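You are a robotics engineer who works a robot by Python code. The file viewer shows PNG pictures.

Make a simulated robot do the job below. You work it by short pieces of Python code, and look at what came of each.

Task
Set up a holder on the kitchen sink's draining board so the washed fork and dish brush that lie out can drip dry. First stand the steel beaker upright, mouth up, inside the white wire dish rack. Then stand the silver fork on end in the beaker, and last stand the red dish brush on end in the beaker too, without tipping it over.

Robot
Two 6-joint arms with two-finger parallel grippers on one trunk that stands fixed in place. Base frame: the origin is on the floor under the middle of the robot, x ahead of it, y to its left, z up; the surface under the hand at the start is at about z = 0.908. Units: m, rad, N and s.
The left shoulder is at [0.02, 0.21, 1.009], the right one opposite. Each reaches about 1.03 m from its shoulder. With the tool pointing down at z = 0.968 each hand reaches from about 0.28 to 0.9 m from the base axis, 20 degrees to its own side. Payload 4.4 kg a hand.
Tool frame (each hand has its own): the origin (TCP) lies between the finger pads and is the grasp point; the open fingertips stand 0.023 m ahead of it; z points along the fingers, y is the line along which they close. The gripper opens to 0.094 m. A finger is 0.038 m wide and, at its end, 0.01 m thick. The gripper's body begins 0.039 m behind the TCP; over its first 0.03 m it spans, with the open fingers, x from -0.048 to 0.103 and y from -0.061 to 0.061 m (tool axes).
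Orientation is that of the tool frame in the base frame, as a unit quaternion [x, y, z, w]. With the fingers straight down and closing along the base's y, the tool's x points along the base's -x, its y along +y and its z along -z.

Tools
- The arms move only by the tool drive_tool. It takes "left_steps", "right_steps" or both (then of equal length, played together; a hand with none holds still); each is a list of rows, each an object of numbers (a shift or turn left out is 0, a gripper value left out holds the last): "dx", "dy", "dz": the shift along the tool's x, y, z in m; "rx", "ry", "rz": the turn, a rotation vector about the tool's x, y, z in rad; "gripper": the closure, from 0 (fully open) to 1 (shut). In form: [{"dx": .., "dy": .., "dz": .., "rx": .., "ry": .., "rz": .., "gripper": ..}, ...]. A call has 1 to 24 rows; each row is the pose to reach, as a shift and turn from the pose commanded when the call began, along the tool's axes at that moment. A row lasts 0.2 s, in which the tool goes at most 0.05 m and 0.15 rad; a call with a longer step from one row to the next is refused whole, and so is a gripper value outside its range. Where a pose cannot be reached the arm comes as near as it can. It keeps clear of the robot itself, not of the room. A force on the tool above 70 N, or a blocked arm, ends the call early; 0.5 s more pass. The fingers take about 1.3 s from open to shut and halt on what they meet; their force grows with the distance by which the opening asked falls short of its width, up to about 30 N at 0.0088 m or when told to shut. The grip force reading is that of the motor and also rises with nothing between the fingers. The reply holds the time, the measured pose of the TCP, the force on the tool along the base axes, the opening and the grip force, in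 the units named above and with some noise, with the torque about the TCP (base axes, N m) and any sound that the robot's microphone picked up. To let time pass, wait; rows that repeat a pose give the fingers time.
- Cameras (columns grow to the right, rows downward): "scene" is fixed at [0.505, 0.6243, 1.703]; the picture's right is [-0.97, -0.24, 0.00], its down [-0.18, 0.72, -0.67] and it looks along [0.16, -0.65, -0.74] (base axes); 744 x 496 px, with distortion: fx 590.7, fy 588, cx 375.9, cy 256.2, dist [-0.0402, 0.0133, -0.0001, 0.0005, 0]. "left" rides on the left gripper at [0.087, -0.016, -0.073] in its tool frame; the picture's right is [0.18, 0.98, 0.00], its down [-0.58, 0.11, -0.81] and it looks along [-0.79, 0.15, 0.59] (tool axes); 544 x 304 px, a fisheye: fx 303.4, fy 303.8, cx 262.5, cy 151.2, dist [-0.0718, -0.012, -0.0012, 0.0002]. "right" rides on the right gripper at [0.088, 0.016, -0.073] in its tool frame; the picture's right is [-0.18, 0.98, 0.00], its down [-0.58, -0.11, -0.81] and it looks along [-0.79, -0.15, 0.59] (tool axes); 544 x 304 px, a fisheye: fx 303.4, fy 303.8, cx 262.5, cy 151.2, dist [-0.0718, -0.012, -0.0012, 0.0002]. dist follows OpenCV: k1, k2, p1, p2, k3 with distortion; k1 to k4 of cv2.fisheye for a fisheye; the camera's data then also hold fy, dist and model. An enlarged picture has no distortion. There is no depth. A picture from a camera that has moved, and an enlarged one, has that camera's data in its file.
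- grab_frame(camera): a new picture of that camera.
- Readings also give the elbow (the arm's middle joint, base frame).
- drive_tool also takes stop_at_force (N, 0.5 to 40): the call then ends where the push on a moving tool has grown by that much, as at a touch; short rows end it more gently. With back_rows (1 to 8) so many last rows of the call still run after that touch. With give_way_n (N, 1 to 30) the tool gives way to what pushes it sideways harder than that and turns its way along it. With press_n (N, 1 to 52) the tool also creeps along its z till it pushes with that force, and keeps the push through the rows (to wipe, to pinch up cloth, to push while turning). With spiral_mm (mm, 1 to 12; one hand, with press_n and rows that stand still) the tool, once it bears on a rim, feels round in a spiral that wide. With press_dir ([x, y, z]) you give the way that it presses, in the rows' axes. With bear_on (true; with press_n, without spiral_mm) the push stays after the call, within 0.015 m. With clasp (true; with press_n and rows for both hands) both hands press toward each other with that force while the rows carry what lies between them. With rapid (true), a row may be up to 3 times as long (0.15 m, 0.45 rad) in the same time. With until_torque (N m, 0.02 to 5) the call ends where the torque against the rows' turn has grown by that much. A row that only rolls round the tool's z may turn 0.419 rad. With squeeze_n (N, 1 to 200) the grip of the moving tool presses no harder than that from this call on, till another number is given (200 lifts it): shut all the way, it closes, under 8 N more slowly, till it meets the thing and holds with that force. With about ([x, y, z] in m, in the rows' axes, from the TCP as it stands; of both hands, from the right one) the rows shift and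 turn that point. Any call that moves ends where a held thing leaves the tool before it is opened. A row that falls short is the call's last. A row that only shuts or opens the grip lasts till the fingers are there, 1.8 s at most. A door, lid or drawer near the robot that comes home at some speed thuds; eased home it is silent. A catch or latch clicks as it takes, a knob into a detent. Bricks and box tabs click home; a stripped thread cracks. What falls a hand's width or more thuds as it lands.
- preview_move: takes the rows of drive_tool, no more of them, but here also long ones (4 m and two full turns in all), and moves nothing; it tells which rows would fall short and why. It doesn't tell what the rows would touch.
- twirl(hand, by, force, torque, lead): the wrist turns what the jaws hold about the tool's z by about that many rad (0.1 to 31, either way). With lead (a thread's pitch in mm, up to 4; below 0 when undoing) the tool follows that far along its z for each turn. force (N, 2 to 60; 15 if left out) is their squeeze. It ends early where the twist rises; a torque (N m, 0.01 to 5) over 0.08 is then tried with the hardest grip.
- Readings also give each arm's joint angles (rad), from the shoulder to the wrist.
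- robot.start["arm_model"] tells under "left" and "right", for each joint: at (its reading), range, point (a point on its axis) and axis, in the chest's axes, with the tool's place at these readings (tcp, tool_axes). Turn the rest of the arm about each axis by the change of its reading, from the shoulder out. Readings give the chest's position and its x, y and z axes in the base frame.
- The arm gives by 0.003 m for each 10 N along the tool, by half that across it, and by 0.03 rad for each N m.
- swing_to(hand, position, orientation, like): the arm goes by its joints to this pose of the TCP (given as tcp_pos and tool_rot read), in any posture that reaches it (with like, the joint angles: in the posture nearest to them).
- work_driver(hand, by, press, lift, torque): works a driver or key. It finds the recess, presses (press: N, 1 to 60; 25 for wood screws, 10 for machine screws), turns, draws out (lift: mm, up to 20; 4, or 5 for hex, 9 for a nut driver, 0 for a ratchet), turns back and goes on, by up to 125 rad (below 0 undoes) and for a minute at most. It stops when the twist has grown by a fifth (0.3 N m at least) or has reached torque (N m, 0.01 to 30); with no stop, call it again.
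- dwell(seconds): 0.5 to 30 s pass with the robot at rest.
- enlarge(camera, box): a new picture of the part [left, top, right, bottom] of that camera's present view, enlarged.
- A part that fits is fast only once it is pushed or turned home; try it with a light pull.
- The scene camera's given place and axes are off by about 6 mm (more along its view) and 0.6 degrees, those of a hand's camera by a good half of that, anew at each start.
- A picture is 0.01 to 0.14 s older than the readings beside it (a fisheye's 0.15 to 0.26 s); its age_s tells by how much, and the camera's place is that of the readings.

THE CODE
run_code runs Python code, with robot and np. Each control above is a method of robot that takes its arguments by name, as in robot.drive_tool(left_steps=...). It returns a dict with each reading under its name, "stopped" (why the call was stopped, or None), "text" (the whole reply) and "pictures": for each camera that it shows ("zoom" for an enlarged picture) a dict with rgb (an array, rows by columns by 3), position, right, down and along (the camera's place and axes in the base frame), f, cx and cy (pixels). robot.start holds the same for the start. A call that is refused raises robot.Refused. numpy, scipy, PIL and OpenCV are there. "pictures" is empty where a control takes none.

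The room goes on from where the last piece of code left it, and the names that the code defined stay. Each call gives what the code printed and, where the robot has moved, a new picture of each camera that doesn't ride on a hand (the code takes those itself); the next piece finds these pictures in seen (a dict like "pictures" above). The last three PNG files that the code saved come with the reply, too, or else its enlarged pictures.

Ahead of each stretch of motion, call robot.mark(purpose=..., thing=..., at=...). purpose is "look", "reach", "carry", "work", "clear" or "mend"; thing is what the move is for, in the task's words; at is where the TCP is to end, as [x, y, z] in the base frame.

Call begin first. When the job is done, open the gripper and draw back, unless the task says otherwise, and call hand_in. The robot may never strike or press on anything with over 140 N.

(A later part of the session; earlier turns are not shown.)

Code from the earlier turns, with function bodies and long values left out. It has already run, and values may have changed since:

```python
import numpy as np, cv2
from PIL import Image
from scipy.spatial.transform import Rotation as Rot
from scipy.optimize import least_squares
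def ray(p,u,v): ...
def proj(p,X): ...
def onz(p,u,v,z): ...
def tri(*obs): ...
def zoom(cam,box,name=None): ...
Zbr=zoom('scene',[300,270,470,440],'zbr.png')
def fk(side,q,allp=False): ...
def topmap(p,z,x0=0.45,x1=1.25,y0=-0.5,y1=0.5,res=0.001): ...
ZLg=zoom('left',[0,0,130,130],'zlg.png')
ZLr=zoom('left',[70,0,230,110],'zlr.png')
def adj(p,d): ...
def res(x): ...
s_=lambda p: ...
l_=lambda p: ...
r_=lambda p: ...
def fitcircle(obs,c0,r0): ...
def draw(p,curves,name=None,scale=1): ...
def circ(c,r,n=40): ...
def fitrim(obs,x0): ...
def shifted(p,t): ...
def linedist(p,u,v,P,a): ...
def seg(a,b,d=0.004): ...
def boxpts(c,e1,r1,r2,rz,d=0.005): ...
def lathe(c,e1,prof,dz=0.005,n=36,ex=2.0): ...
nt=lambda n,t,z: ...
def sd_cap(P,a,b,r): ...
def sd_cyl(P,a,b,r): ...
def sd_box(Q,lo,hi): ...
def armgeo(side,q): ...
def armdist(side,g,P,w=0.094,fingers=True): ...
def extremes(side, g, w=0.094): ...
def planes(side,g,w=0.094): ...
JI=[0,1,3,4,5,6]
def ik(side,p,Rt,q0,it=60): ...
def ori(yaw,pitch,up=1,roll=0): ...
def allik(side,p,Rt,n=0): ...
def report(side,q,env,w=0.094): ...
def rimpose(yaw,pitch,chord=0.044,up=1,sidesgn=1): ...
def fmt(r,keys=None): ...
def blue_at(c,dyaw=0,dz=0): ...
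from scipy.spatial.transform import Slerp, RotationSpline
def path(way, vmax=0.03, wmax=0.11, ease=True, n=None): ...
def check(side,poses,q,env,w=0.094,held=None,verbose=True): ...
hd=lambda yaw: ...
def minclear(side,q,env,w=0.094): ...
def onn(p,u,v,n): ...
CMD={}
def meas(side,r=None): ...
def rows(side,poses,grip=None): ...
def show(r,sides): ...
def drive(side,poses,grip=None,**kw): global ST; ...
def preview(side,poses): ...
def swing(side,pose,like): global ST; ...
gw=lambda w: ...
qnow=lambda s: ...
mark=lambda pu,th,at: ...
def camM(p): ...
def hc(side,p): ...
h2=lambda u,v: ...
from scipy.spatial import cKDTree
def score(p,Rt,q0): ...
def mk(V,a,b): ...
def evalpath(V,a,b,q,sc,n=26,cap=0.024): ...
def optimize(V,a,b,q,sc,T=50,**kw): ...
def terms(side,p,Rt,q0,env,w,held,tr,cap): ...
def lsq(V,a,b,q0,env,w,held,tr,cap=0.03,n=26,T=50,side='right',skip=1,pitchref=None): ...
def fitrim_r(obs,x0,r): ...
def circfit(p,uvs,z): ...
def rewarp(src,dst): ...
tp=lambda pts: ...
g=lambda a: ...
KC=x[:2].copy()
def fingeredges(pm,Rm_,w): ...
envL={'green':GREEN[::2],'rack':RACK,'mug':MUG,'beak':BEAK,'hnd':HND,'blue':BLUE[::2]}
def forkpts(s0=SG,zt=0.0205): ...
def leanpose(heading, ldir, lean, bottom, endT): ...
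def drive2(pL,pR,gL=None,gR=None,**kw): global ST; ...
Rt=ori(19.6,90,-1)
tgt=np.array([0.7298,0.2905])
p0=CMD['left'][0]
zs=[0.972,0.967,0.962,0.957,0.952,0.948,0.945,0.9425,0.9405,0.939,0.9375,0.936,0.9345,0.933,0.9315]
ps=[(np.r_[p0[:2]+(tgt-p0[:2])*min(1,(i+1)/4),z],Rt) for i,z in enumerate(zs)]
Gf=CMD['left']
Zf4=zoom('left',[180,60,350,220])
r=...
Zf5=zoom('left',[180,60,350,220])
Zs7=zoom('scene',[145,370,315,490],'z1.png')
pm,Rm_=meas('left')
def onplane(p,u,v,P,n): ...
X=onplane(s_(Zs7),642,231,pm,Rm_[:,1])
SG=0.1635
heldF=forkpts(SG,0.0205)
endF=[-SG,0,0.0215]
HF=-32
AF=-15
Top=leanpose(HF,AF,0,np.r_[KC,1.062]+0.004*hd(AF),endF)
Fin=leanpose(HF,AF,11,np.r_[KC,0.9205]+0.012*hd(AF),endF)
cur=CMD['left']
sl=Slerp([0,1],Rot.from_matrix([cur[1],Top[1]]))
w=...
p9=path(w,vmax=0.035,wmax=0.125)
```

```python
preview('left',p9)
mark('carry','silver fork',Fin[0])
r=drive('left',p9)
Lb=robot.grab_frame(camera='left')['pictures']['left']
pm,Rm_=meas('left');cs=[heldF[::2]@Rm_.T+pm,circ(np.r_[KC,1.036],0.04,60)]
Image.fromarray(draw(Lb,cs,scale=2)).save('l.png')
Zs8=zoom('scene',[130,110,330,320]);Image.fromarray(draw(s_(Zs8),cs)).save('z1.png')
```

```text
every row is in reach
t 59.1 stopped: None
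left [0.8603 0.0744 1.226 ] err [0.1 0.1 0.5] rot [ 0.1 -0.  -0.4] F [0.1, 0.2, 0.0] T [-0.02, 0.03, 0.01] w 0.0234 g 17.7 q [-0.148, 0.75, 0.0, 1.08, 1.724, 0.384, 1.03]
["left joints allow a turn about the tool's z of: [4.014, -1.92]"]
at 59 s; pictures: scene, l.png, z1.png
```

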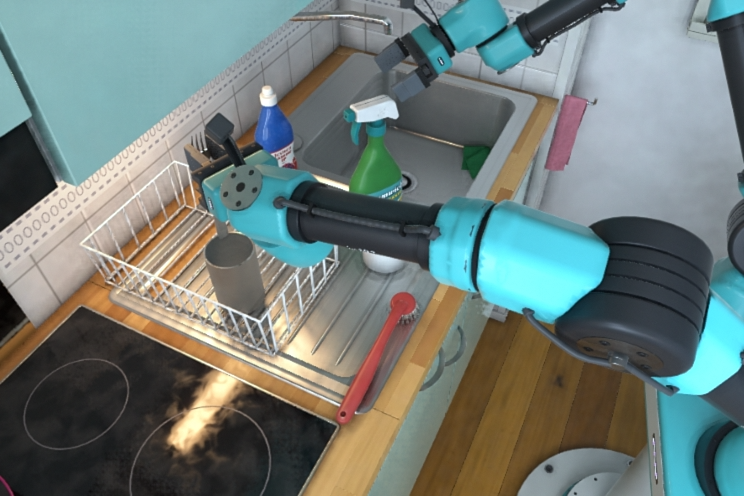

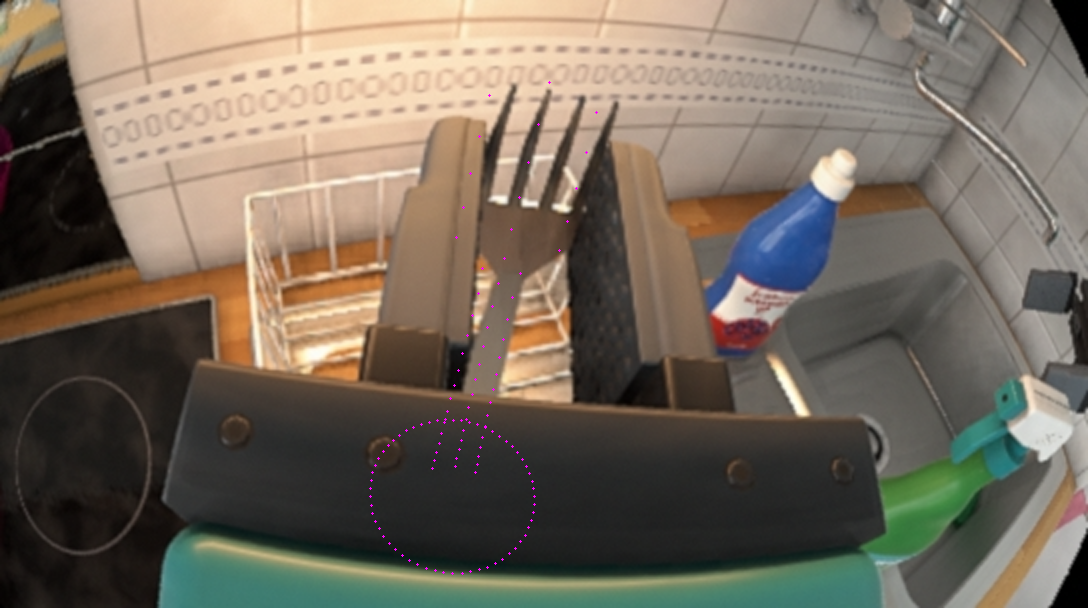

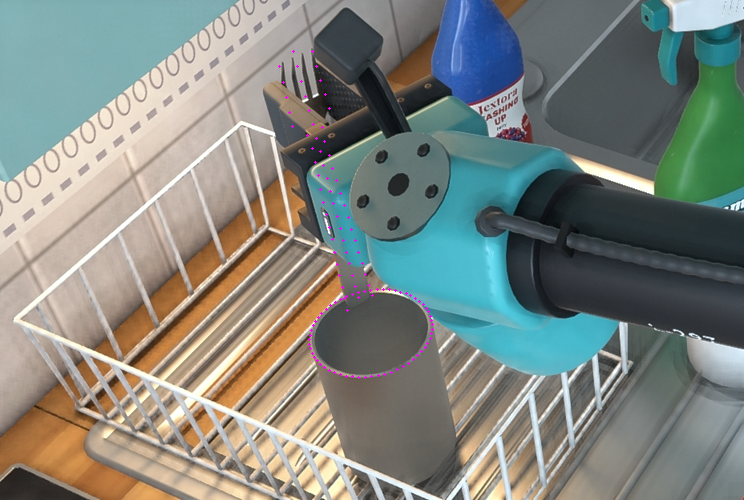

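```python
endF=[-0.162,0,0.0205];heldF=forkpts(0.162,0.0205)
def fp(zb,lean,off):return leanpose(HF,AF,lean,np.r_[KC,zb]+off*hd(AF),endF)
p10=path([CMD['left'],fp(1.0,3,0.006),fp(0.95,7.5,0.010),fp(0.928,9.5,0.012)],vmax=0.025)
q=check('left',p10+[fp(0.919,10,0.012)],qnow('left'),envL,w=0.024,held=heldF)
r=drive('left',p10)
pm,Rm_=meas('left');cs=[heldF[::2]@Rm_.T+pm,circ(np.r_[KC,1.036],0.04,60)]
Lb=robot.grab_frame(camera='left')['pictures']['left'];Image.fromarray(Lb['rgb']).resize((1088,608),Image.LANCZOS).save('l.png')
Zs8=zoom('scene',[160,170,300,320]);Image.fromarray(draw(s_(Zs8),cs)).save('z1.png')
```

```text
0 [0.861 0.074 1.22 ] e0.0 dq0.03 [-0.14  0.76  1.09  1.75  0.39  1.  ] cab:34 H-beak:36
1 [0.863 0.073 1.202] e0.0 dq0.04 [-0.13  0.77  1.1   1.79  0.4   0.96] cab:48 H-beak:29
2 [0.868 0.072 1.18 ] e0.0 dq0.02 [-0.12  0.8   1.1   1.8   0.4   0.94] H-beak:28
3 [0.873 0.071 1.157] e0.0 dq0.03 [-0.11  0.83  1.1   1.8   0.4   0.94] H-beak:27
4 [0.88  0.069 1.135] e0.0 dq0.05 [-0.11  0.86  1.08  1.75  0.38  0.99] beak:55(box) H-beak:23
5 [0.888 0.067 1.113] e0.0 dq0.07 [-0.11  0.89  1.05  1.68  0.37  1.06] beak:34(box) H-beak:16
6 [0.893 0.065 1.097] e0.0 dq0.05 [-0.11  0.92  1.03  1.63  0.35  1.11] rack:50(motor) beak:19(box) H-beak:11
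7 [0.895 0.065 1.091] e0.0 dq0.02 [-0.11  0.93  1.02  1.61  0.35  1.13] rack:46(motor) beak:14(box) H-beak:9
8 [0.896 0.064 1.082] e0.0 dq0.01 [-0.11  0.94  1.02  1.61  0.35  1.13] rack:38(motor) beak:5(box) H-beak:6
WORST rack:38(motor) beak:5(box) cab:34 H-beak:6
t 61.1 stopped: None
left [0.8959 0.0647 1.0908] err [ 1.  -0.  -0.2] rot [ 0.2 -0.1  0.2] F [-1.0, -0.4, 0.3] T [-0.02, 0.03, 0.01] w 0.0234 g 17.2 q [-0.115, 0.925, 0.0, 1.018, 1.62, 0.346, 1.129]
["left joints allow a turn about the tool's z of: [4.189, -1.745]"]
at 61 s; pictures: scene, l.png, z1.png
```

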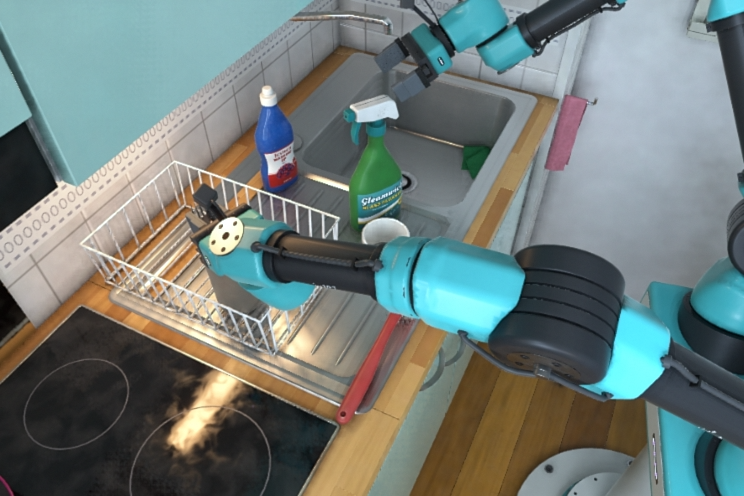

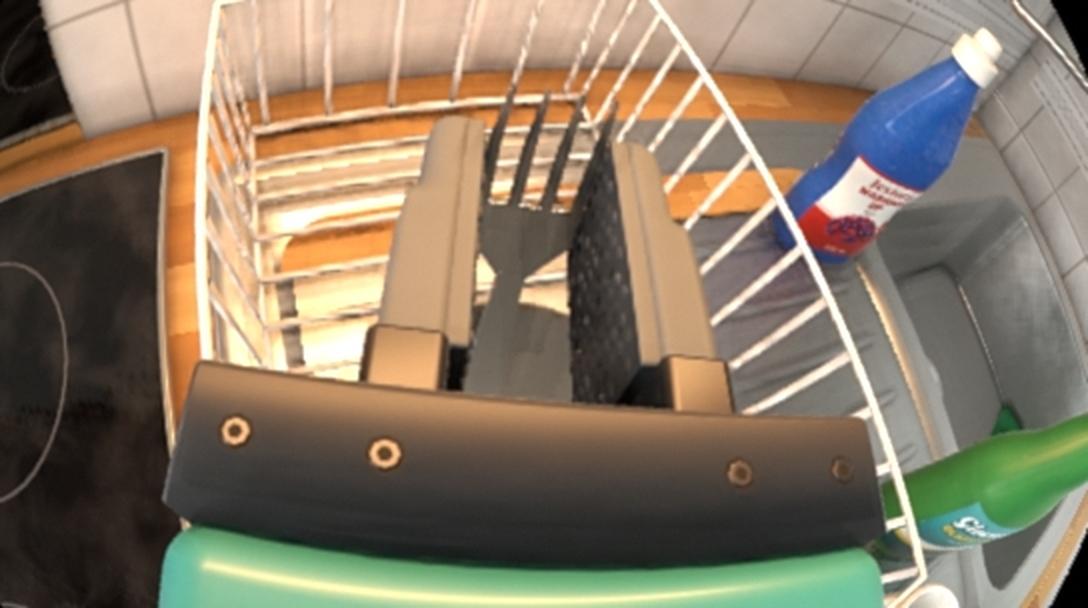

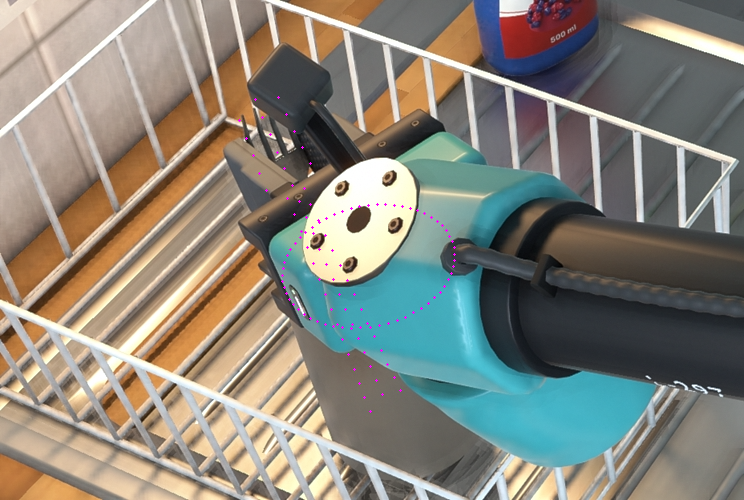

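```python
p0,Rt=CMD['left']
r=drive('left',[(p0+[0,0,-dz],Rt) for dz in(0.002,0.004,0.0055,0.007,0.008,0.009,0.010,0.011,0.012)],stop_at_force=2.5)
Zl=zoom('left',[200,110,320,215],'z1.png')
```

```text
t 62.4 stopped: stopped in row 4 (left hand): the force on the tool changed by as much as was asked; the commanded pose now lies on the row's line, as far along as the tool got
left [0.8957 0.0643 1.0883] err [ 0.8 -0.4  9.3] rot [ 0.2 -0.1  0.2] F [-0.3, 1.0, -0.1] T [0.0, -0.04, -0.02] w 0.0234 g 17.7 q [-0.112, 0.929, 0.0, 1.023, 1.641, 0.351, 1.103]
["left joints allow a turn about the tool's z of: [4.014, -1.92]", "stopped in row 4 (left hand): the force on the tool changed by as much as was asked; the commanded pose now lies on the row's line, as far along as the tool got"]
at 62 s; pictures: scene, z1.png
```

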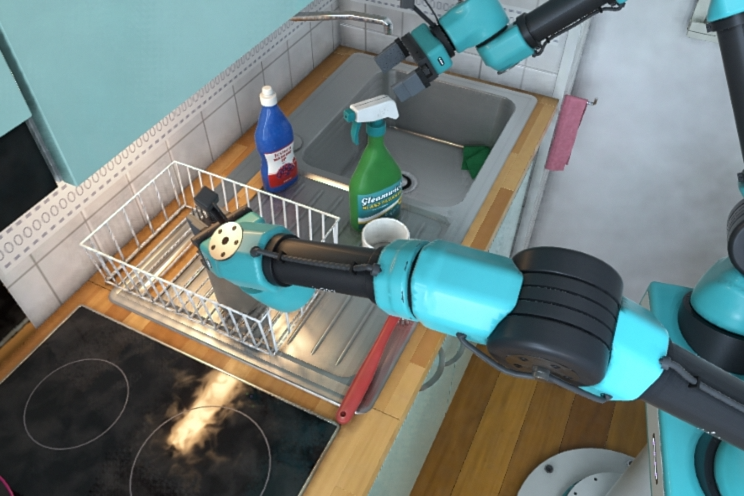

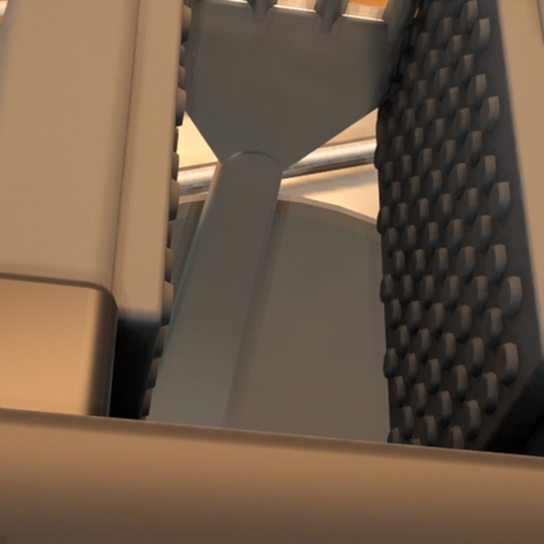

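```python
pm,Rm_=meas('left')
for uv in[(285,202),(375,227),(195,203)]:
    X=onz(Zl,*uv,1.036);print(X,np.linalg.norm(X[:2]-KC),'tool',(X-pm)@Rm_)
CMD['left']=(np.r_[p0[:2],1.0884],Rt)
```

```text
[0.9092 0.0419 1.036 ] 0.04098025773399262 tool [-0.0485  0.0097  0.0312]
[0.9011 0.0325 1.036 ] 0.041109128120007415 tool [-0.0493  0.0219  0.0294]
[0.9137 0.0529 1.036 ] 0.04064799197046706 tool [-0.0483 -0.0021  0.0293]
at 62 s; pictures: none, as the robot has not moved
```

```python
p0,Rt=CMD['left'];foot=p0+Rt@np.array(endF)
def tilt(deg):
    Rr=Rot.from_rotvec(np.cross([0,0,1],hd(-20))*np.radians(deg)).as_matrix();return foot+Rr@(p0-foot),Rr@Rt
r=drive('left',[tilt(1.2),tilt(2.3)])
mark('clear','silver fork',CMD['left'][0])
r=drive('left',[CMD['left']]*2,grip=[gw(0.032),gw(0.044)])
Zl=zoom('left',[180,20,350,215],'z1.png')
```

```text
t 63.2 stopped: None
left [0.9014 0.0611 1.089 ] err [ 0.4 -1.4  1. ] rot [ 0.   0.1 -0. ] F [-0.8, -0.3, 3.4] T [-0.04, 0.04, 0.01] w 0.0234 g 17.2 q [-0.138, 0.942, 0.0, 0.977, 1.429, 0.316, 1.332]
["left joints allow a turn about the tool's z of: [4.363, -1.571]"]
t 64.5 stopped: None
left [0.9013 0.0608 1.0887] err [ 0.3 -1.7  0.7] rot [0.1 0.  0. ] F [0.6, 0.0, -0.6] T [-0.01, 0.01, 0.03] w 0.0444 g 0.0 q [-0.138, 0.941, 0.0, 0.979, 1.431, 0.314, 1.33]
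["left joints allow a turn about the tool's z of: [4.363, -1.571]"]
at 65 s; pictures: scene, z1.png
```

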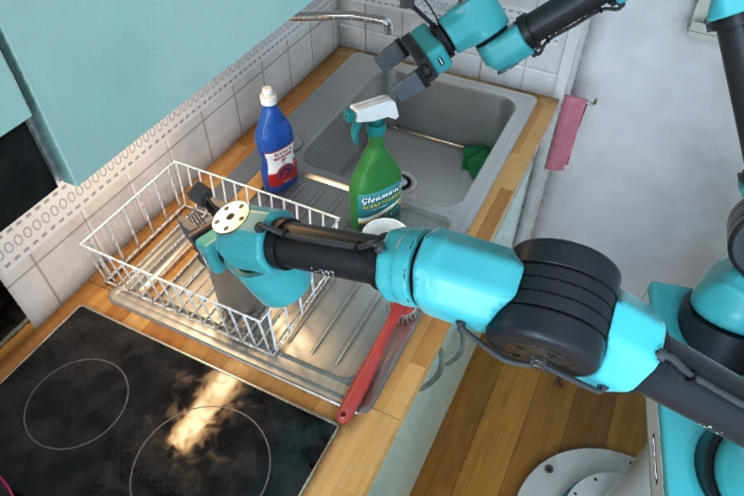

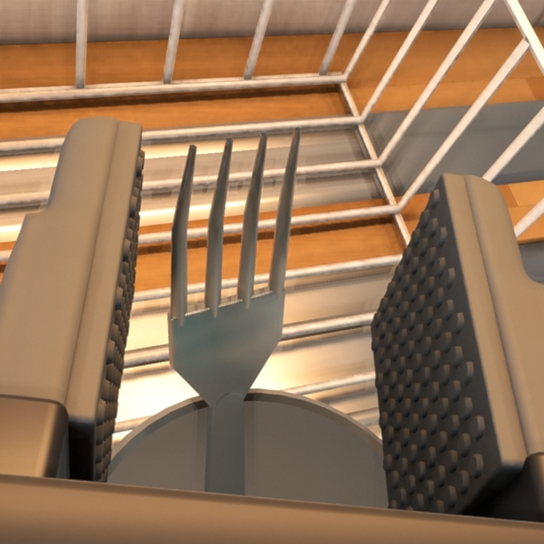

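```python
Zs9=zoom('scene',[160,185,240,265],'z1.png')
```

```text
at 65 s; pictures: z1.png
```

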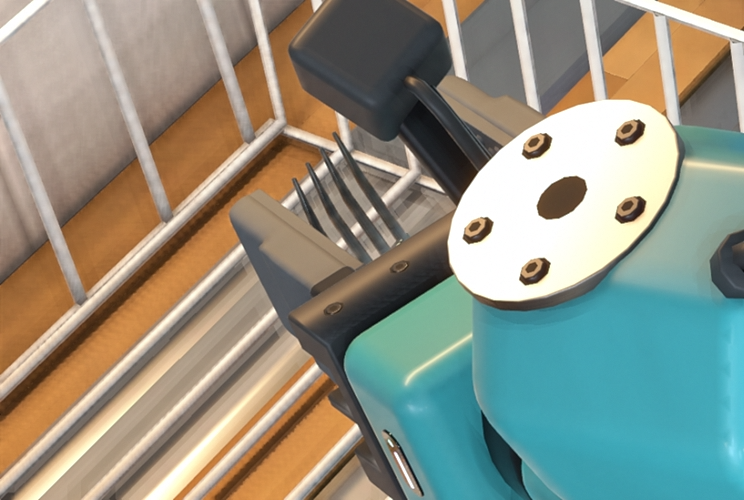

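```python
t1=tri((Zl,193,146),(s_(Zs9),294,179));t4=tri((Zl,298,130),(s_(Zs9),335,134));print(t1,t4)
tipc=(t1[0]+t4[0])/2
o,d=ray(Zl,226,397)
# neck: on its ray, 0.0565 from the tine tips
for s in np.arange(0.13,0.18,0.002):
    X=o+d*s
    if abs(np.linalg.norm(X-tipc)-0.0565)<0.002:
        u=(tipc-X)/np.linalg.norm(tipc-X);print(X,np.linalg.norm(X[:2]-KC),'lean',np.degrees(np.arccos(u[2])),'foot',X-u*0.139-np.r_[KC,0])
print(tipc-np.r_[KC,0],onz(Zl,250,400,1.036)-np.r_[KC,0])
```

```text
(array([0.9367, 0.0535, 1.0881]), [0.0007, 0.0007]) (array([0.9394, 0.0287, 1.0804]), [0.0009, 0.0009])
[0.9077 0.0521 1.0402] 0.03516729473217041 lean 36.21785029530328 foot [-0.0441  0.016   0.9281]
[0.9082 0.0514 1.0384] 0.03587329146532808 lean 34.53236980704078 foot [-0.0409  0.0131  0.9239]
[0.9087 0.0507 1.0366] 0.03658497094880403 lean 32.91794439966848 foot [-0.0377  0.0103  0.9199]
[0.9092 0.05   1.0348] 0.03730200792296178 lean 31.373659454499997 foot [-0.0345  0.0076  0.9161]
[ 0.0634 -0.0228  1.0842] [ 0.0315 -0.018   1.036 ]
at 65 s; pictures: none, as the robot has not moved
```

```python
Zb2=zoom('scene',[325,285,435,430],'z1.png')
hdisc=[(l_(ZLr),u,v) for u,v in[(141,55),(168,20),(215,37),(243,80),(212,127),(165,103)]]+[(s_(Zbr),u,v) for u,v in[(388,100),(400,75),(425,66)]]
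def fitrim2(obs,x0):
    def f(x):return np.concatenate([[np.linalg.norm(onz(p,u,v,x[2])[:2]-x[:2])-x[3]] for p,u,v in obs])
    s=least_squares(f,x0);return s.x,s.fun
print(fitrim2(hdisc,[0.6,0.04,0.945,0.02]))
# silhouette rays -> centre line and widths
L_=[(229,432),(250,378),(275,328),(305,275),(335,225),(360,180),(385,128)];R_=[(272,440),(303,385),(329,333),(350,280),(372,225),(397,175),(420,130)]
for a,b in zip(L_,R_):
    o1,d1=ray(s_(Zbr),*a);o2,d2=ray(s_(Zbr),*b)
    print(onz(s_(Zbr),*a,0.928),onz(s_(Zbr),*b,0.928))
Image.fromarray(np.hstack([ZLr['rgb'],ZLg['rgb']])).save('o.png')
```

```text
(array([0.5992, 0.0296, 0.943 , 0.0215]), array([-0.0003, -0.0007,  0.0006, -0.    , -0.0009,  0.0001,  0.0004,
        0.    ,  0.0009]))
[0.6515 0.2451 0.928 ] [0.63   0.2441 0.928 ]
[0.6497 0.2144 0.928 ] [0.6229 0.2117 0.928 ]
[0.6451 0.1839 0.928 ] [0.6176 0.1799 0.928 ]
[0.6383 0.1495 0.928 ] [0.6146 0.1468 0.928 ]
[0.6307 0.1154 0.928 ] [0.6114 0.1105 0.928 ]
[0.6245 0.0835 0.928 ] [0.6056 0.0753 0.928 ]
[0.6192 0.0454 0.928 ] [0.5998 0.042  0.928 ]
at 65 s; pictures: z1.png, o.png
```

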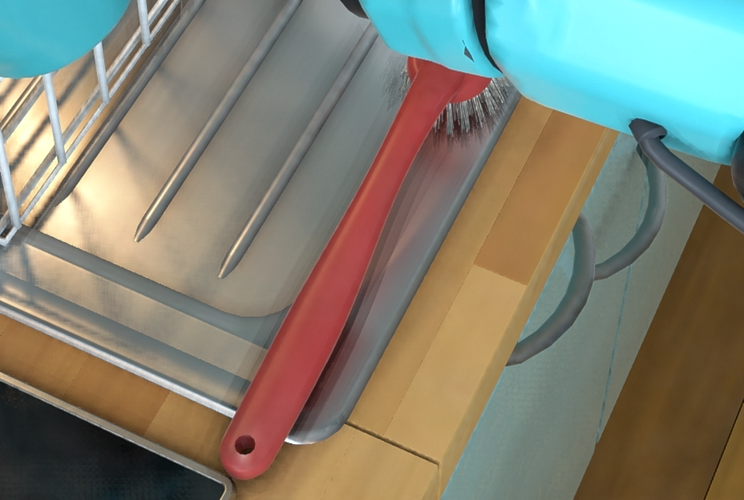

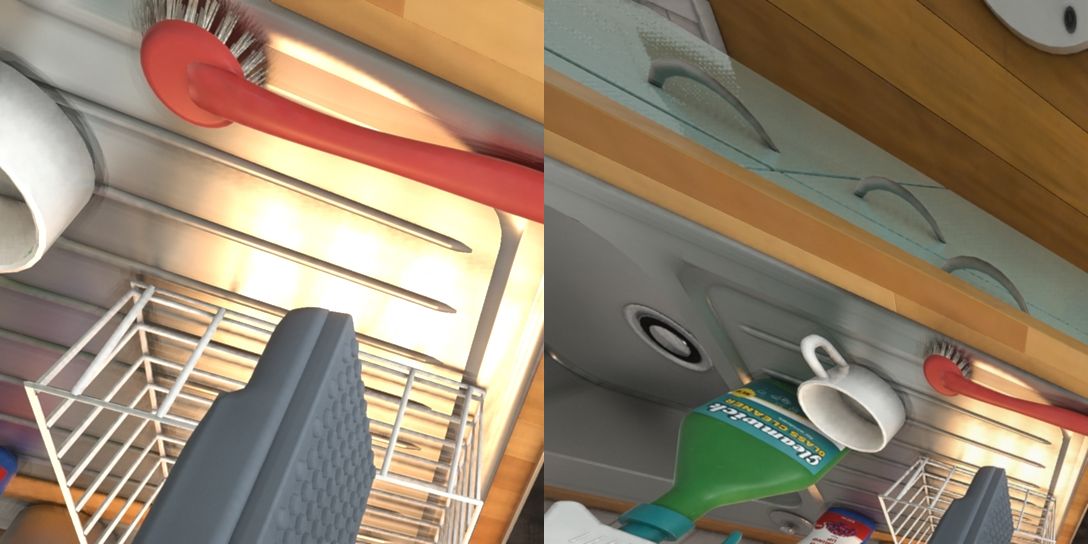

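```python
hole=np.array([0.6441,0.2369,0.9247]);head=np.array([0.5992,0.0296,0.943])
bu=head-hole;bu[2]=0;bu/=np.linalg.norm(bu);bl=np.array([-bu[1],bu[0],0]);bend=hole-0.012*bu
for uv in[(260,106),(330,132),(400,154),(470,174),(540,194)]:
    X=onplane(l_(ZLr),*uv,hole,bl);print('s',round((X-bend)@bu,3),'z',round(X[2],4))
for a_,b_ in zip(L_,R_):
    X=onplane(s_(Zbr),(a_[0]+b_[0])/2,(a_[1]+b_[1])/2,hole,bl);print('  scene s',round((X-bend)@bu,3),'z',round(X[2],4))
aF=hd(-18);bF=hd(72);K0=np.r_[KC,0]
F0=K0+np.array([-0.033,0.010,0.923]);F1=K0+np.array([0.034,-0.012,1.036]);uF=(F1-F0)/np.linalg.norm(F1-F0)
FORK=np.array([F0+s*uF+k*np.interp(s,[0,.139,.15,.195],[.0095,.004,.012,.010])*bF for s in np.arange(0,0.196,0.004) for k in(-1,-.5,0,.5,1)])
envL['fork']=FORK
def brushpts():
    # brush frame: x along (end->head), y width, z toward the bristles
    P=[]
    for s in np.arange(0,0.215,0.006):
        hw=np.interp(s,[0,.006,.012,.05,.1,.135,.17,.21],[.003,.009,.0105,.013,.011,.0085,.0075,.0075]);ht=np.interp(s,[0,.012,.06,.14,.21],[.003,.006,.008,.0065,.006])
        P+=[[s,hw*np.cos(a),ht*np.sin(a)] for a in np.linspace(0,2*np.pi,10,endpoint=False)]
    for z,r_0 in((-0.003,.0215),(0.008,.0215),(0.02,.026),(0.033,.03)):P+=[[0.224+r_0*np.cos(a),r_0*np.sin(a),z] for a in np.linspace(0,2*np.pi,16,endpoint=False)]
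    return np.array(P)
BR=brushpts();TF=cKDTree(FORK)
def brushpose(foot,rim,heading):
    u=(rim-foot)/np.linalg.norm(rim-foot);z=hd(heading)-u*(hd(heading)@u);z/=np.linalg.norm(z);return foot,np.stack([u,np.cross(z,u),z],1)
def toolfrom(B,s,alpha,dz=-0.004):
    return B[0]+B[1]@np.array([s,0,dz]),B[1]@Rot.from_rotvec([0,-np.radians(alpha),0]).as_matrix()
for sb in(1,-1):
 for h in(-35,-50,-65,-78):
  for al in(10,22):
    B=brushpose(K0+0.017*aF+sb*0.018*bF+[0,0,0.925],K0-0.019*aF+sb*0.018*bF+[0,0,1.036],h);T_=toolfrom(B,0.168,al)
    H=BR@B[1].T+B[0];rad=np.linalg.norm(H[H[:,2]<1.037][:,:2]-KC,axis=1).max()
    q,e=ik('left',*T_,np.array([-0.1,0.9,0,1.3,1.6,0.7,1.2]),200)
    print(sb,h,al,'pitch',round(np.degrees(np.arcsin(-T_[1][2,2]))),'fork',round(TF.query(H)[0].min()*1000),'rmax',round(rad*1000),round(e*1000,1),q[JI].round(2),fmt(report('left',q,envL,0.04)))
```

```text
s 0.196 z 0.9451
s 0.166 z 0.9429
s 0.134 z 0.9369
s 0.1 z 0.9282
s 0.063 z 0.9188
  scene s 0.013 z 0.9101
  scene s 0.041 z 0.9187
  scene s 0.07 z 0.925
  scene s 0.099 z 0.9335
  scene s 0.13 z 0.9408
  scene s 0.161 z 0.9452
  scene s 0.191 z 0.9524
1 -35 10 pitch -7 fork 2 rmax 33 0.0 [0.01 0.88 1.29 2.14 0.79 0.4 ] rack:7(box) beak:25(fing)
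1 -35 22 pitch 5 fork 2 rmax 33 0.0 [-0.03  0.83  1.27  1.94  0.54  0.6 ] rack:21(box) beak:25(fing)
1 -50 10 pitch -5 fork 2 rmax 33 0.0 [0.02 0.91 1.12 1.72 0.88 0.73] rack:12(box) beak:24(fing) fork:56(fing)
1 -50 22 pitch 7 fork 2 rmax 33 0.0 [-0.03  0.87  1.12  1.47  0.7   0.95] rack:24(box) beak:21(fing) fork:58(fing)
1 -65 10 pitch -2 fork 2 rmax 32 0.0 [0.01 0.98 0.92 1.42 1.08 0.96] rack:12(box) beak:23(fing) fork:50(fing)
1 -65 22 pitch 10 fork 2 rmax 32 0.0 [-0.03  0.93  0.94  1.2   0.94  1.12] rack:27(box) beak:19(fing) fork:51(fing)
1 -78 10 pitch 1 fork 3 rmax 33 0.0 [0.01 1.07 0.69 1.25 1.3  1.12] rack:15(box) beak:23(fing) fork:47(fing)
1 -78 22 pitch 13 fork 3 rmax 33 0.0 [-0.03  1.02  0.74  1.04  1.18  1.21] rack:27(box) beak:19(fing) fork:47(fing)
-1 -35 10 pitch -7 fork 2 rmax 35 0.0 [-0.03  0.88  1.34  2.22  0.79  0.31] rack:6(box) beak:28(fing) fork:53(fing)
-1 -35 22 pitch 5 fork 2 rmax 35 0.0 [-0.07  0.83  1.32  2.05  0.53  0.49] rack:20(box) beak:26(fing) fork:54(fing)
-1 -50 10 pitch -5 fork 1 rmax 35 0.0 [-0.02  0.91  1.17  1.78  0.86  0.66] rack:12(box) beak:26(box) fork:49(fing)
-1 -50 22 pitch 7 fork 1 rmax 35 0.0 [-0.07  0.86  1.17  1.54  0.66  0.88] rack:23(box) beak:25(fing) fork:49(fing)
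-1 -65 10 pitch -2 fork 1 rmax 36 0.0 [-0.03  0.97  0.98  1.46  1.04  0.91] rack:21(motor) beak:19(box) fork:47(fing)
-1 -65 22 pitch 10 fork 1 rmax 36 0.0 [-0.07  0.92  1.01  1.24  0.89  1.08] rack:31(box) beak:25(fing) fork:46(fing)
-1 -78 10 pitch 1 fork 2 rmax 36 0.0 [-0.03  1.05  0.77  1.27  1.24  1.07] rack:27(box) beak:15(box) fork:46(fing)
-1 -78 22 pitch 13 fork 2 rmax 36 0.0 [-0.07  0.99  0.82  1.06  1.12  1.17] rack:38(box) beak:24(fing) fork:45(fing)
at 65 s; pictures: none, as the robot has not moved
```

```python
byaw=np.degrees(np.arctan2(-bu[1],-bu[0]));SB=0.168
Gr=(np.r_[(bend+SB*bu)[:2],0.946],ori(byaw,79,-1));Gr0=(Gr[0]-0.045*Gr[1][:,2],Gr[1]);print(byaw,Gr[0])
u9=bu*np.cos(np.radians(9))+np.array([0,0,np.sin(np.radians(9))]);z9=np.array([0,0,-1.])+u9*u9[2];z9/=np.linalg.norm(z9)
B0=(np.r_[bend[:2],0.917],np.stack([u9,np.cross(z9,u9),z9],1))
envL['brush']=BR@B0[1].T+B0[0]
cur=CMD['left'];sl=Slerp([0,1],Rot.from_matrix([cur[1],Gr0[1]]));print(np.degrees((Rot.from_matrix(Gr0[1])*Rot.from_matrix(cur[1]).inv()).magnitude()))
w=[cur,(cur[0]-0.04*hd(-32)+[0,0,0.025],cur[1]),(np.array([0.755,0.10,1.125]),sl(0.42).as_matrix()),(np.array([0.635,0.085,1.06]),sl(0.9).as_matrix()),Gr0]
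p11=path(w,vmax=0.035,wmax=0.125);print(len(p11))
q=check('left',p11+[Gr],qnow('left'),envL,w=0.048)
```

```text
77.77883734495889 [0.6111 0.0844 0.946 ]
110.87972040166161
20
0 [0.895 0.067 1.093] e0.0 dq0.03 [-0.13  0.92  1.01  1.46  0.32  1.3 ] rack:54(box) beak:18(box) fork:20(fing)
1 [0.878 0.079 1.108] e0.0 dq0.07 [-0.12  0.86  1.08  1.5   0.33  1.26] beak:39(box) fork:43(fing)
2 [0.846 0.089 1.117] e0.0 dq0.12 [-0.12  0.78  1.2   1.52  0.34  1.2 ] beak:56(fing)
3 [0.824 0.093 1.12 ] e0.0 dq0.29 [-0.14  0.73  1.25  1.23  0.33  1.41] 
4 [0.809 0.096 1.122] e0.0 dq0.29 [-0.17  0.7   1.29  0.94  0.34  1.63] 
5 [0.797 0.097 1.123] e0.0 dq0.25 [-0.2   0.68  1.32  0.69  0.38  1.8 ] 
6 [0.785 0.099 1.124] e0.0 dq0.20 [-0.22  0.66  1.34  0.49  0.43  1.92] 
7 [0.773 0.1   1.125] e0.0 dq0.16 [-0.24  0.65  1.36  0.33  0.5   2.01] 
8 [0.759 0.1   1.125] e0.0 dq0.13 [-0.26  0.63  1.38  0.19  0.57  2.06] 
9 [0.743 0.1   1.124] e0.0 dq0.11 [-0.28  0.62  1.41  0.08  0.63  2.1 ] 
10 [0.727 0.099 1.121] e0.0 dq0.10 [-0.3   0.61  1.44 -0.02  0.7   2.12] 
11 [0.711 0.098 1.116] e0.0 dq0.09 [-0.32  0.6   1.47 -0.11  0.76  2.13] 
12 [0.695 0.096 1.109] e0.0 dq0.08 [-0.34  0.59  1.5  -0.19  0.82  2.14] 
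13 [0.679 0.093 1.099] e0.0 dq0.08 [-0.36  0.59  1.54 -0.27  0.87  2.15] 
14 [0.664 0.091 1.088] e0.0 dq0.08 [-0.39  0.6   1.59 -0.34  0.92  2.15] 
15 [0.648 0.088 1.073] e0.0 dq0.07 [-0.41  0.61  1.64 -0.42  0.96  2.16] 
16 [0.632 0.084 1.055] e0.0 dq0.07 [-0.43  0.62  1.69 -0.49  0.99  2.17] 
17 [0.619 0.08  1.023] e0.0 dq0.07 [-0.44  0.65  1.76 -0.57  0.98  2.2 ] brush:45(fing)
18 [0.612 0.077 0.998] e0.0 dq0.05 [-0.44  0.68  1.8  -0.61  0.96  2.23] brush:26(fing)
19 [0.609 0.076 0.99 ] e0.0 dq0.02 [-0.44  0.69  1.81 -0.63  0.95  2.24] brush:21(fing) top:53
20 [0.611 0.084 0.946] e0.0 dq0.09 [-0.4   0.73  1.86 -0.69  0.87  2.29] mug:31(cam) brush:16(fing) top:9
WORST rack:54(box) mug:31(cam) beak:18(box) fork:20(fing) brush:16(fing) top:9
at 65 s; pictures: none, as the robot has not moved
```

```python
preview('left',p11+[Gr])
mark('reach','red dish brush',Gr[0])
r=drive('left',p11,grip=gw(0.048))
Lc=robot.grab_frame(camera='left')['pictures']['left']
Image.fromarray(draw(Lc,[envL['brush'][::2]],scale=2)).save('l.png')
Zl2=zoom('left',[190,0,370,200],'z2.png')
Zs10=zoom('scene',[160,190,300,320],'z1.png')
```

```text
every row is in reach
t 68.9 stopped: None
left [0.6094 0.0749 0.9881] err [ 0.1 -1.1 -2.1] rot [-0.2 -0.   0.1] F [-0.7, -0.6, 0.0] T [-0.01, -0.02, 0.01] w 0.0482 g 0.1 q [-0.436, 0.689, 0.0, 1.812, -0.63, 0.951, 2.241]
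["left joints allow a turn about the tool's z of: [5.236, -0.698]"]
at 69 s; pictures: scene, l.png, z2.png, z1.png
```

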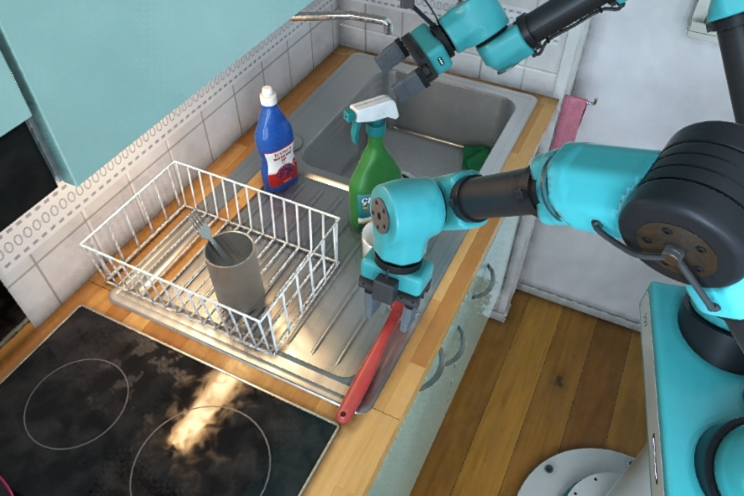

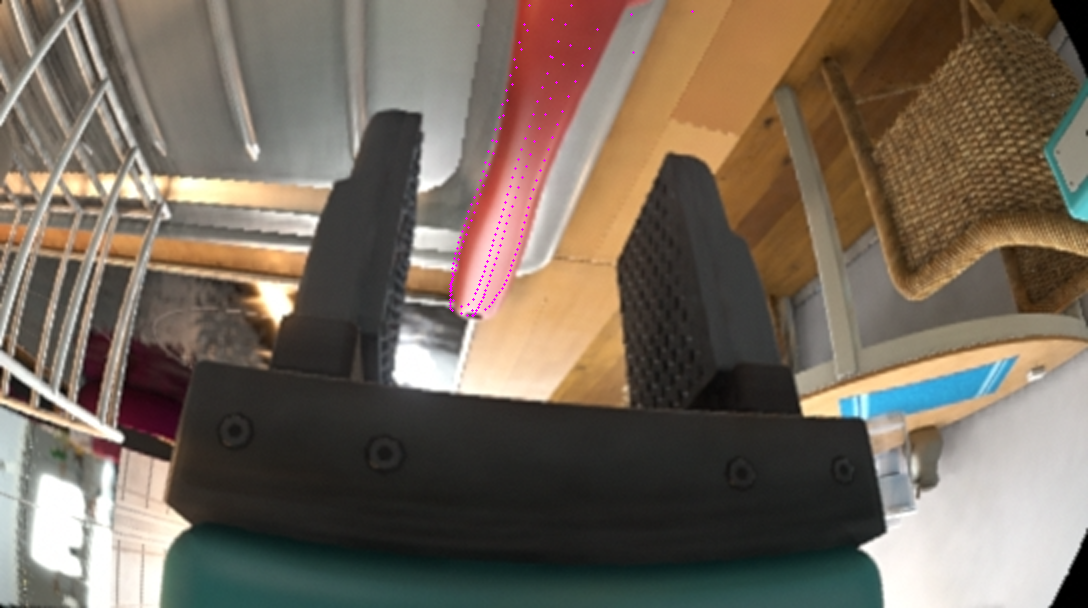

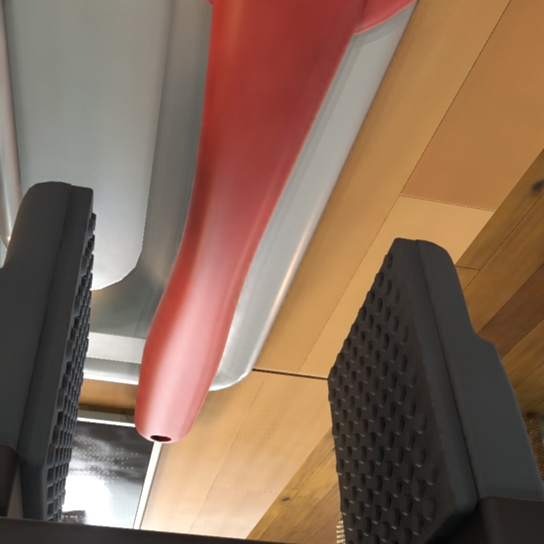

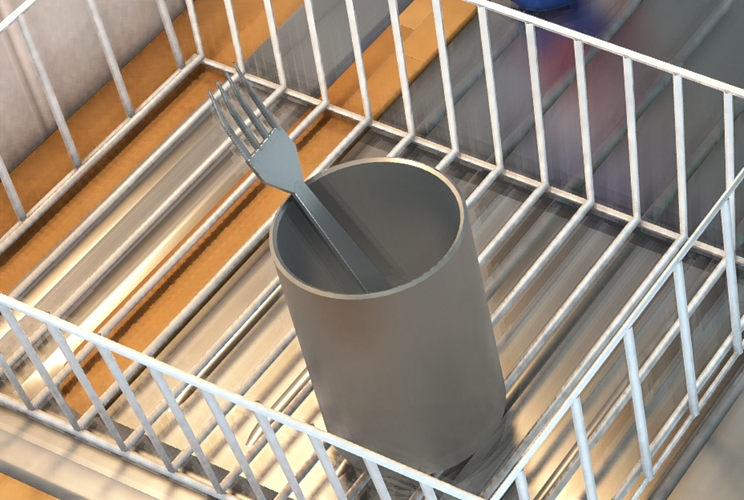

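```python
x,e=circfit(s_(Zs10),[(270,238),(467,218),(380,157),(355,298),(292,278),(435,170),(440,268)],1.036);print('beaker',x,e,KC)
X1=onz(s_(Zs10),300,190,1.038);print('rim contact',X1-K0,np.degrees(np.arctan2(*(X1-K0)[1::-1])))
# foot: in the plane through the camera and the shaft, at the floor, at the wall
o,d1=ray(s_(Zs10),300,190);o,d2=ray(s_(Zs10),375,289);nrm=np.cross(d1,d2);nrm/=np.linalg.norm(nrm)
for az in range(120,220,10):
    P=K0+0.033*hd(az)+[0,0,0.923];print(az,round((P-o)@nrm*1000,1),end=' | ')
print()
r=drive('left',path([CMD['left'],Gr],vmax=0.018))
Lc=robot.grab_frame(camera='left')['pictures']['left']
Image.fromarray(Lc['rgb']).resize((1088,608),Image.LANCZOS).save('l.png')
Zs11=zoom('scene',[325,265,455,430],'z1.png')
```

```text
beaker [0.8746 0.0628 0.0395] 0.0005405823674705101 [0.8746 0.0639]
rim contact [ 0.0349 -0.0113  1.038 ] -18.005680376656194
120 27.3 | 130 21.9 | 140 16.4 | 150 10.8 | 160 5.5 | 170 0.4 | 180 -4.1 | 190 -8.1 | 200 -11.3 | 210 -13.6 | 
t 70.1 stopped: None
left [0.6099 0.0842 0.9456] err [-1.2 -0.2 -0.4] rot [-0.2 -0.   0.1] F [-0.8, -0.2, -0.4] T [0.01, 0.02, -0.02] w 0.0482 g 0.0 q [-0.4, 0.733, 0.0, 1.857, -0.689, 0.867, 2.288]
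["left joints allow a turn about the tool's z of: [5.236, -0.698]"]
at 70 s; pictures: scene, l.png, z1.png
```

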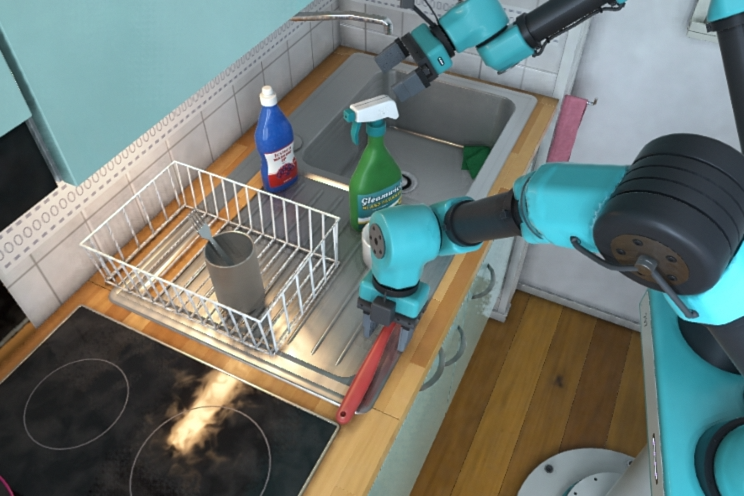

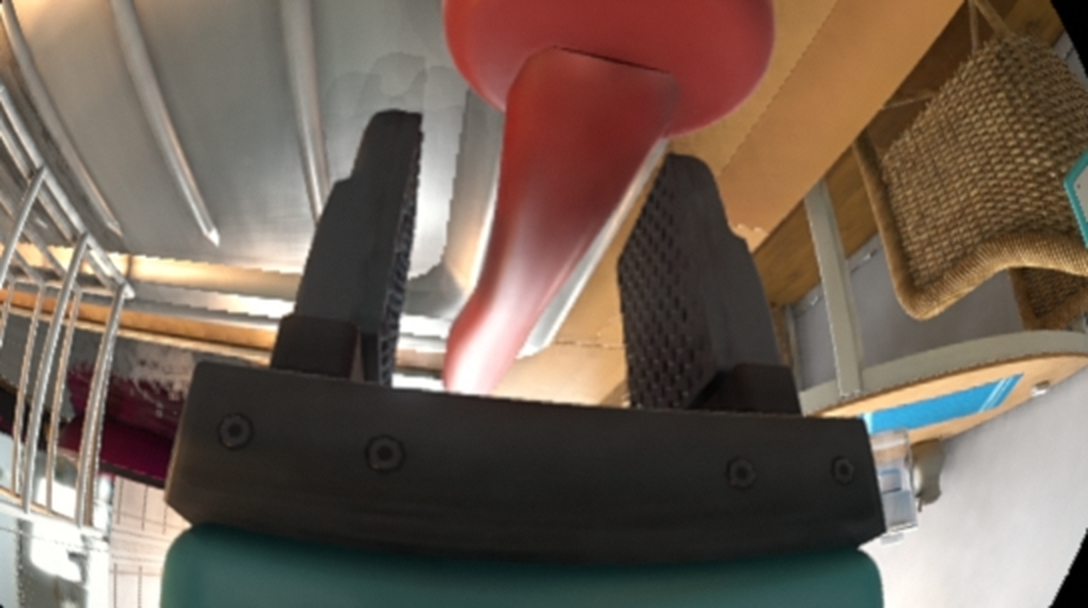

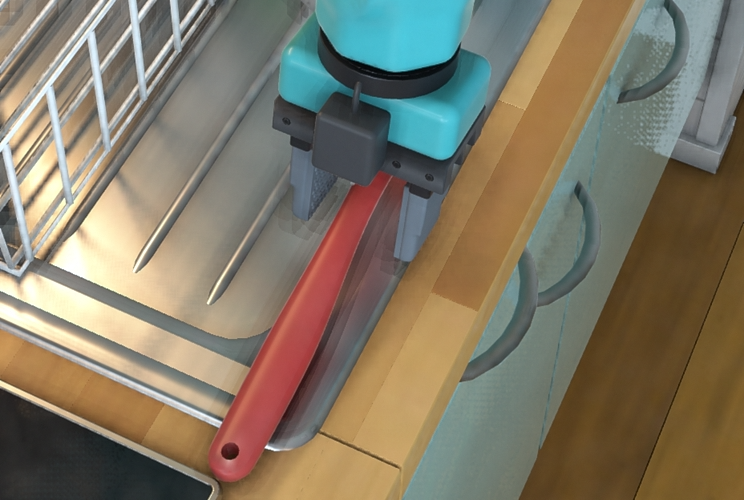

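```python
r=drive('left',[Gr],grip=1.0,squeeze_n=22)
Lc0=robot.grab_frame(camera='left')['pictures']['left']
if r['left_width']>0.01:
    mark('carry','red dish brush',[0.845,0.09,1.085])
    r=drive('left',[(Gr[0]+[0,0,dz],Gr[1]) for dz in(0.004,0.012,0.024,0.032)])
Lc1=robot.grab_frame(camera='left')['pictures']['left']
Image.fromarray(np.vstack([Lc0['rgb'],Lc1['rgb']])).save('l.png')
Zs12=zoom('scene',[315,255,445,430],'z1.png')
```

```text
t 71.9 stopped: None
left [0.6099 0.0845 0.9456] err [-1.2  0.1 -0.4] rot [-0.2 -0.   0.1] F [0.2, -0.3, -0.4] T [0.0, 0.01, -0.01] w 0.0169 g 17.9 q [-0.4, 0.733, 0.0, 1.857, -0.689, 0.867, 2.288]
["left joints allow a turn about the tool's z of: [5.236, -0.698]"]
t 73.1 stopped: None
left [0.6108 0.084  0.9778] err [-0.3 -0.4 -0.2] rot [-0.2  0.   0.2] F [-0.2, 0.1, -0.5] T [-0.08, 0.0, 0.0] w 0.0169 g 18.0 q [-0.419, 0.695, 0.0, 1.827, -0.646, 0.927, 2.246]
["left joints allow a turn about the tool's z of: [5.236, -0.698]"]
at 73 s; pictures: scene, l.png, z1.png
```

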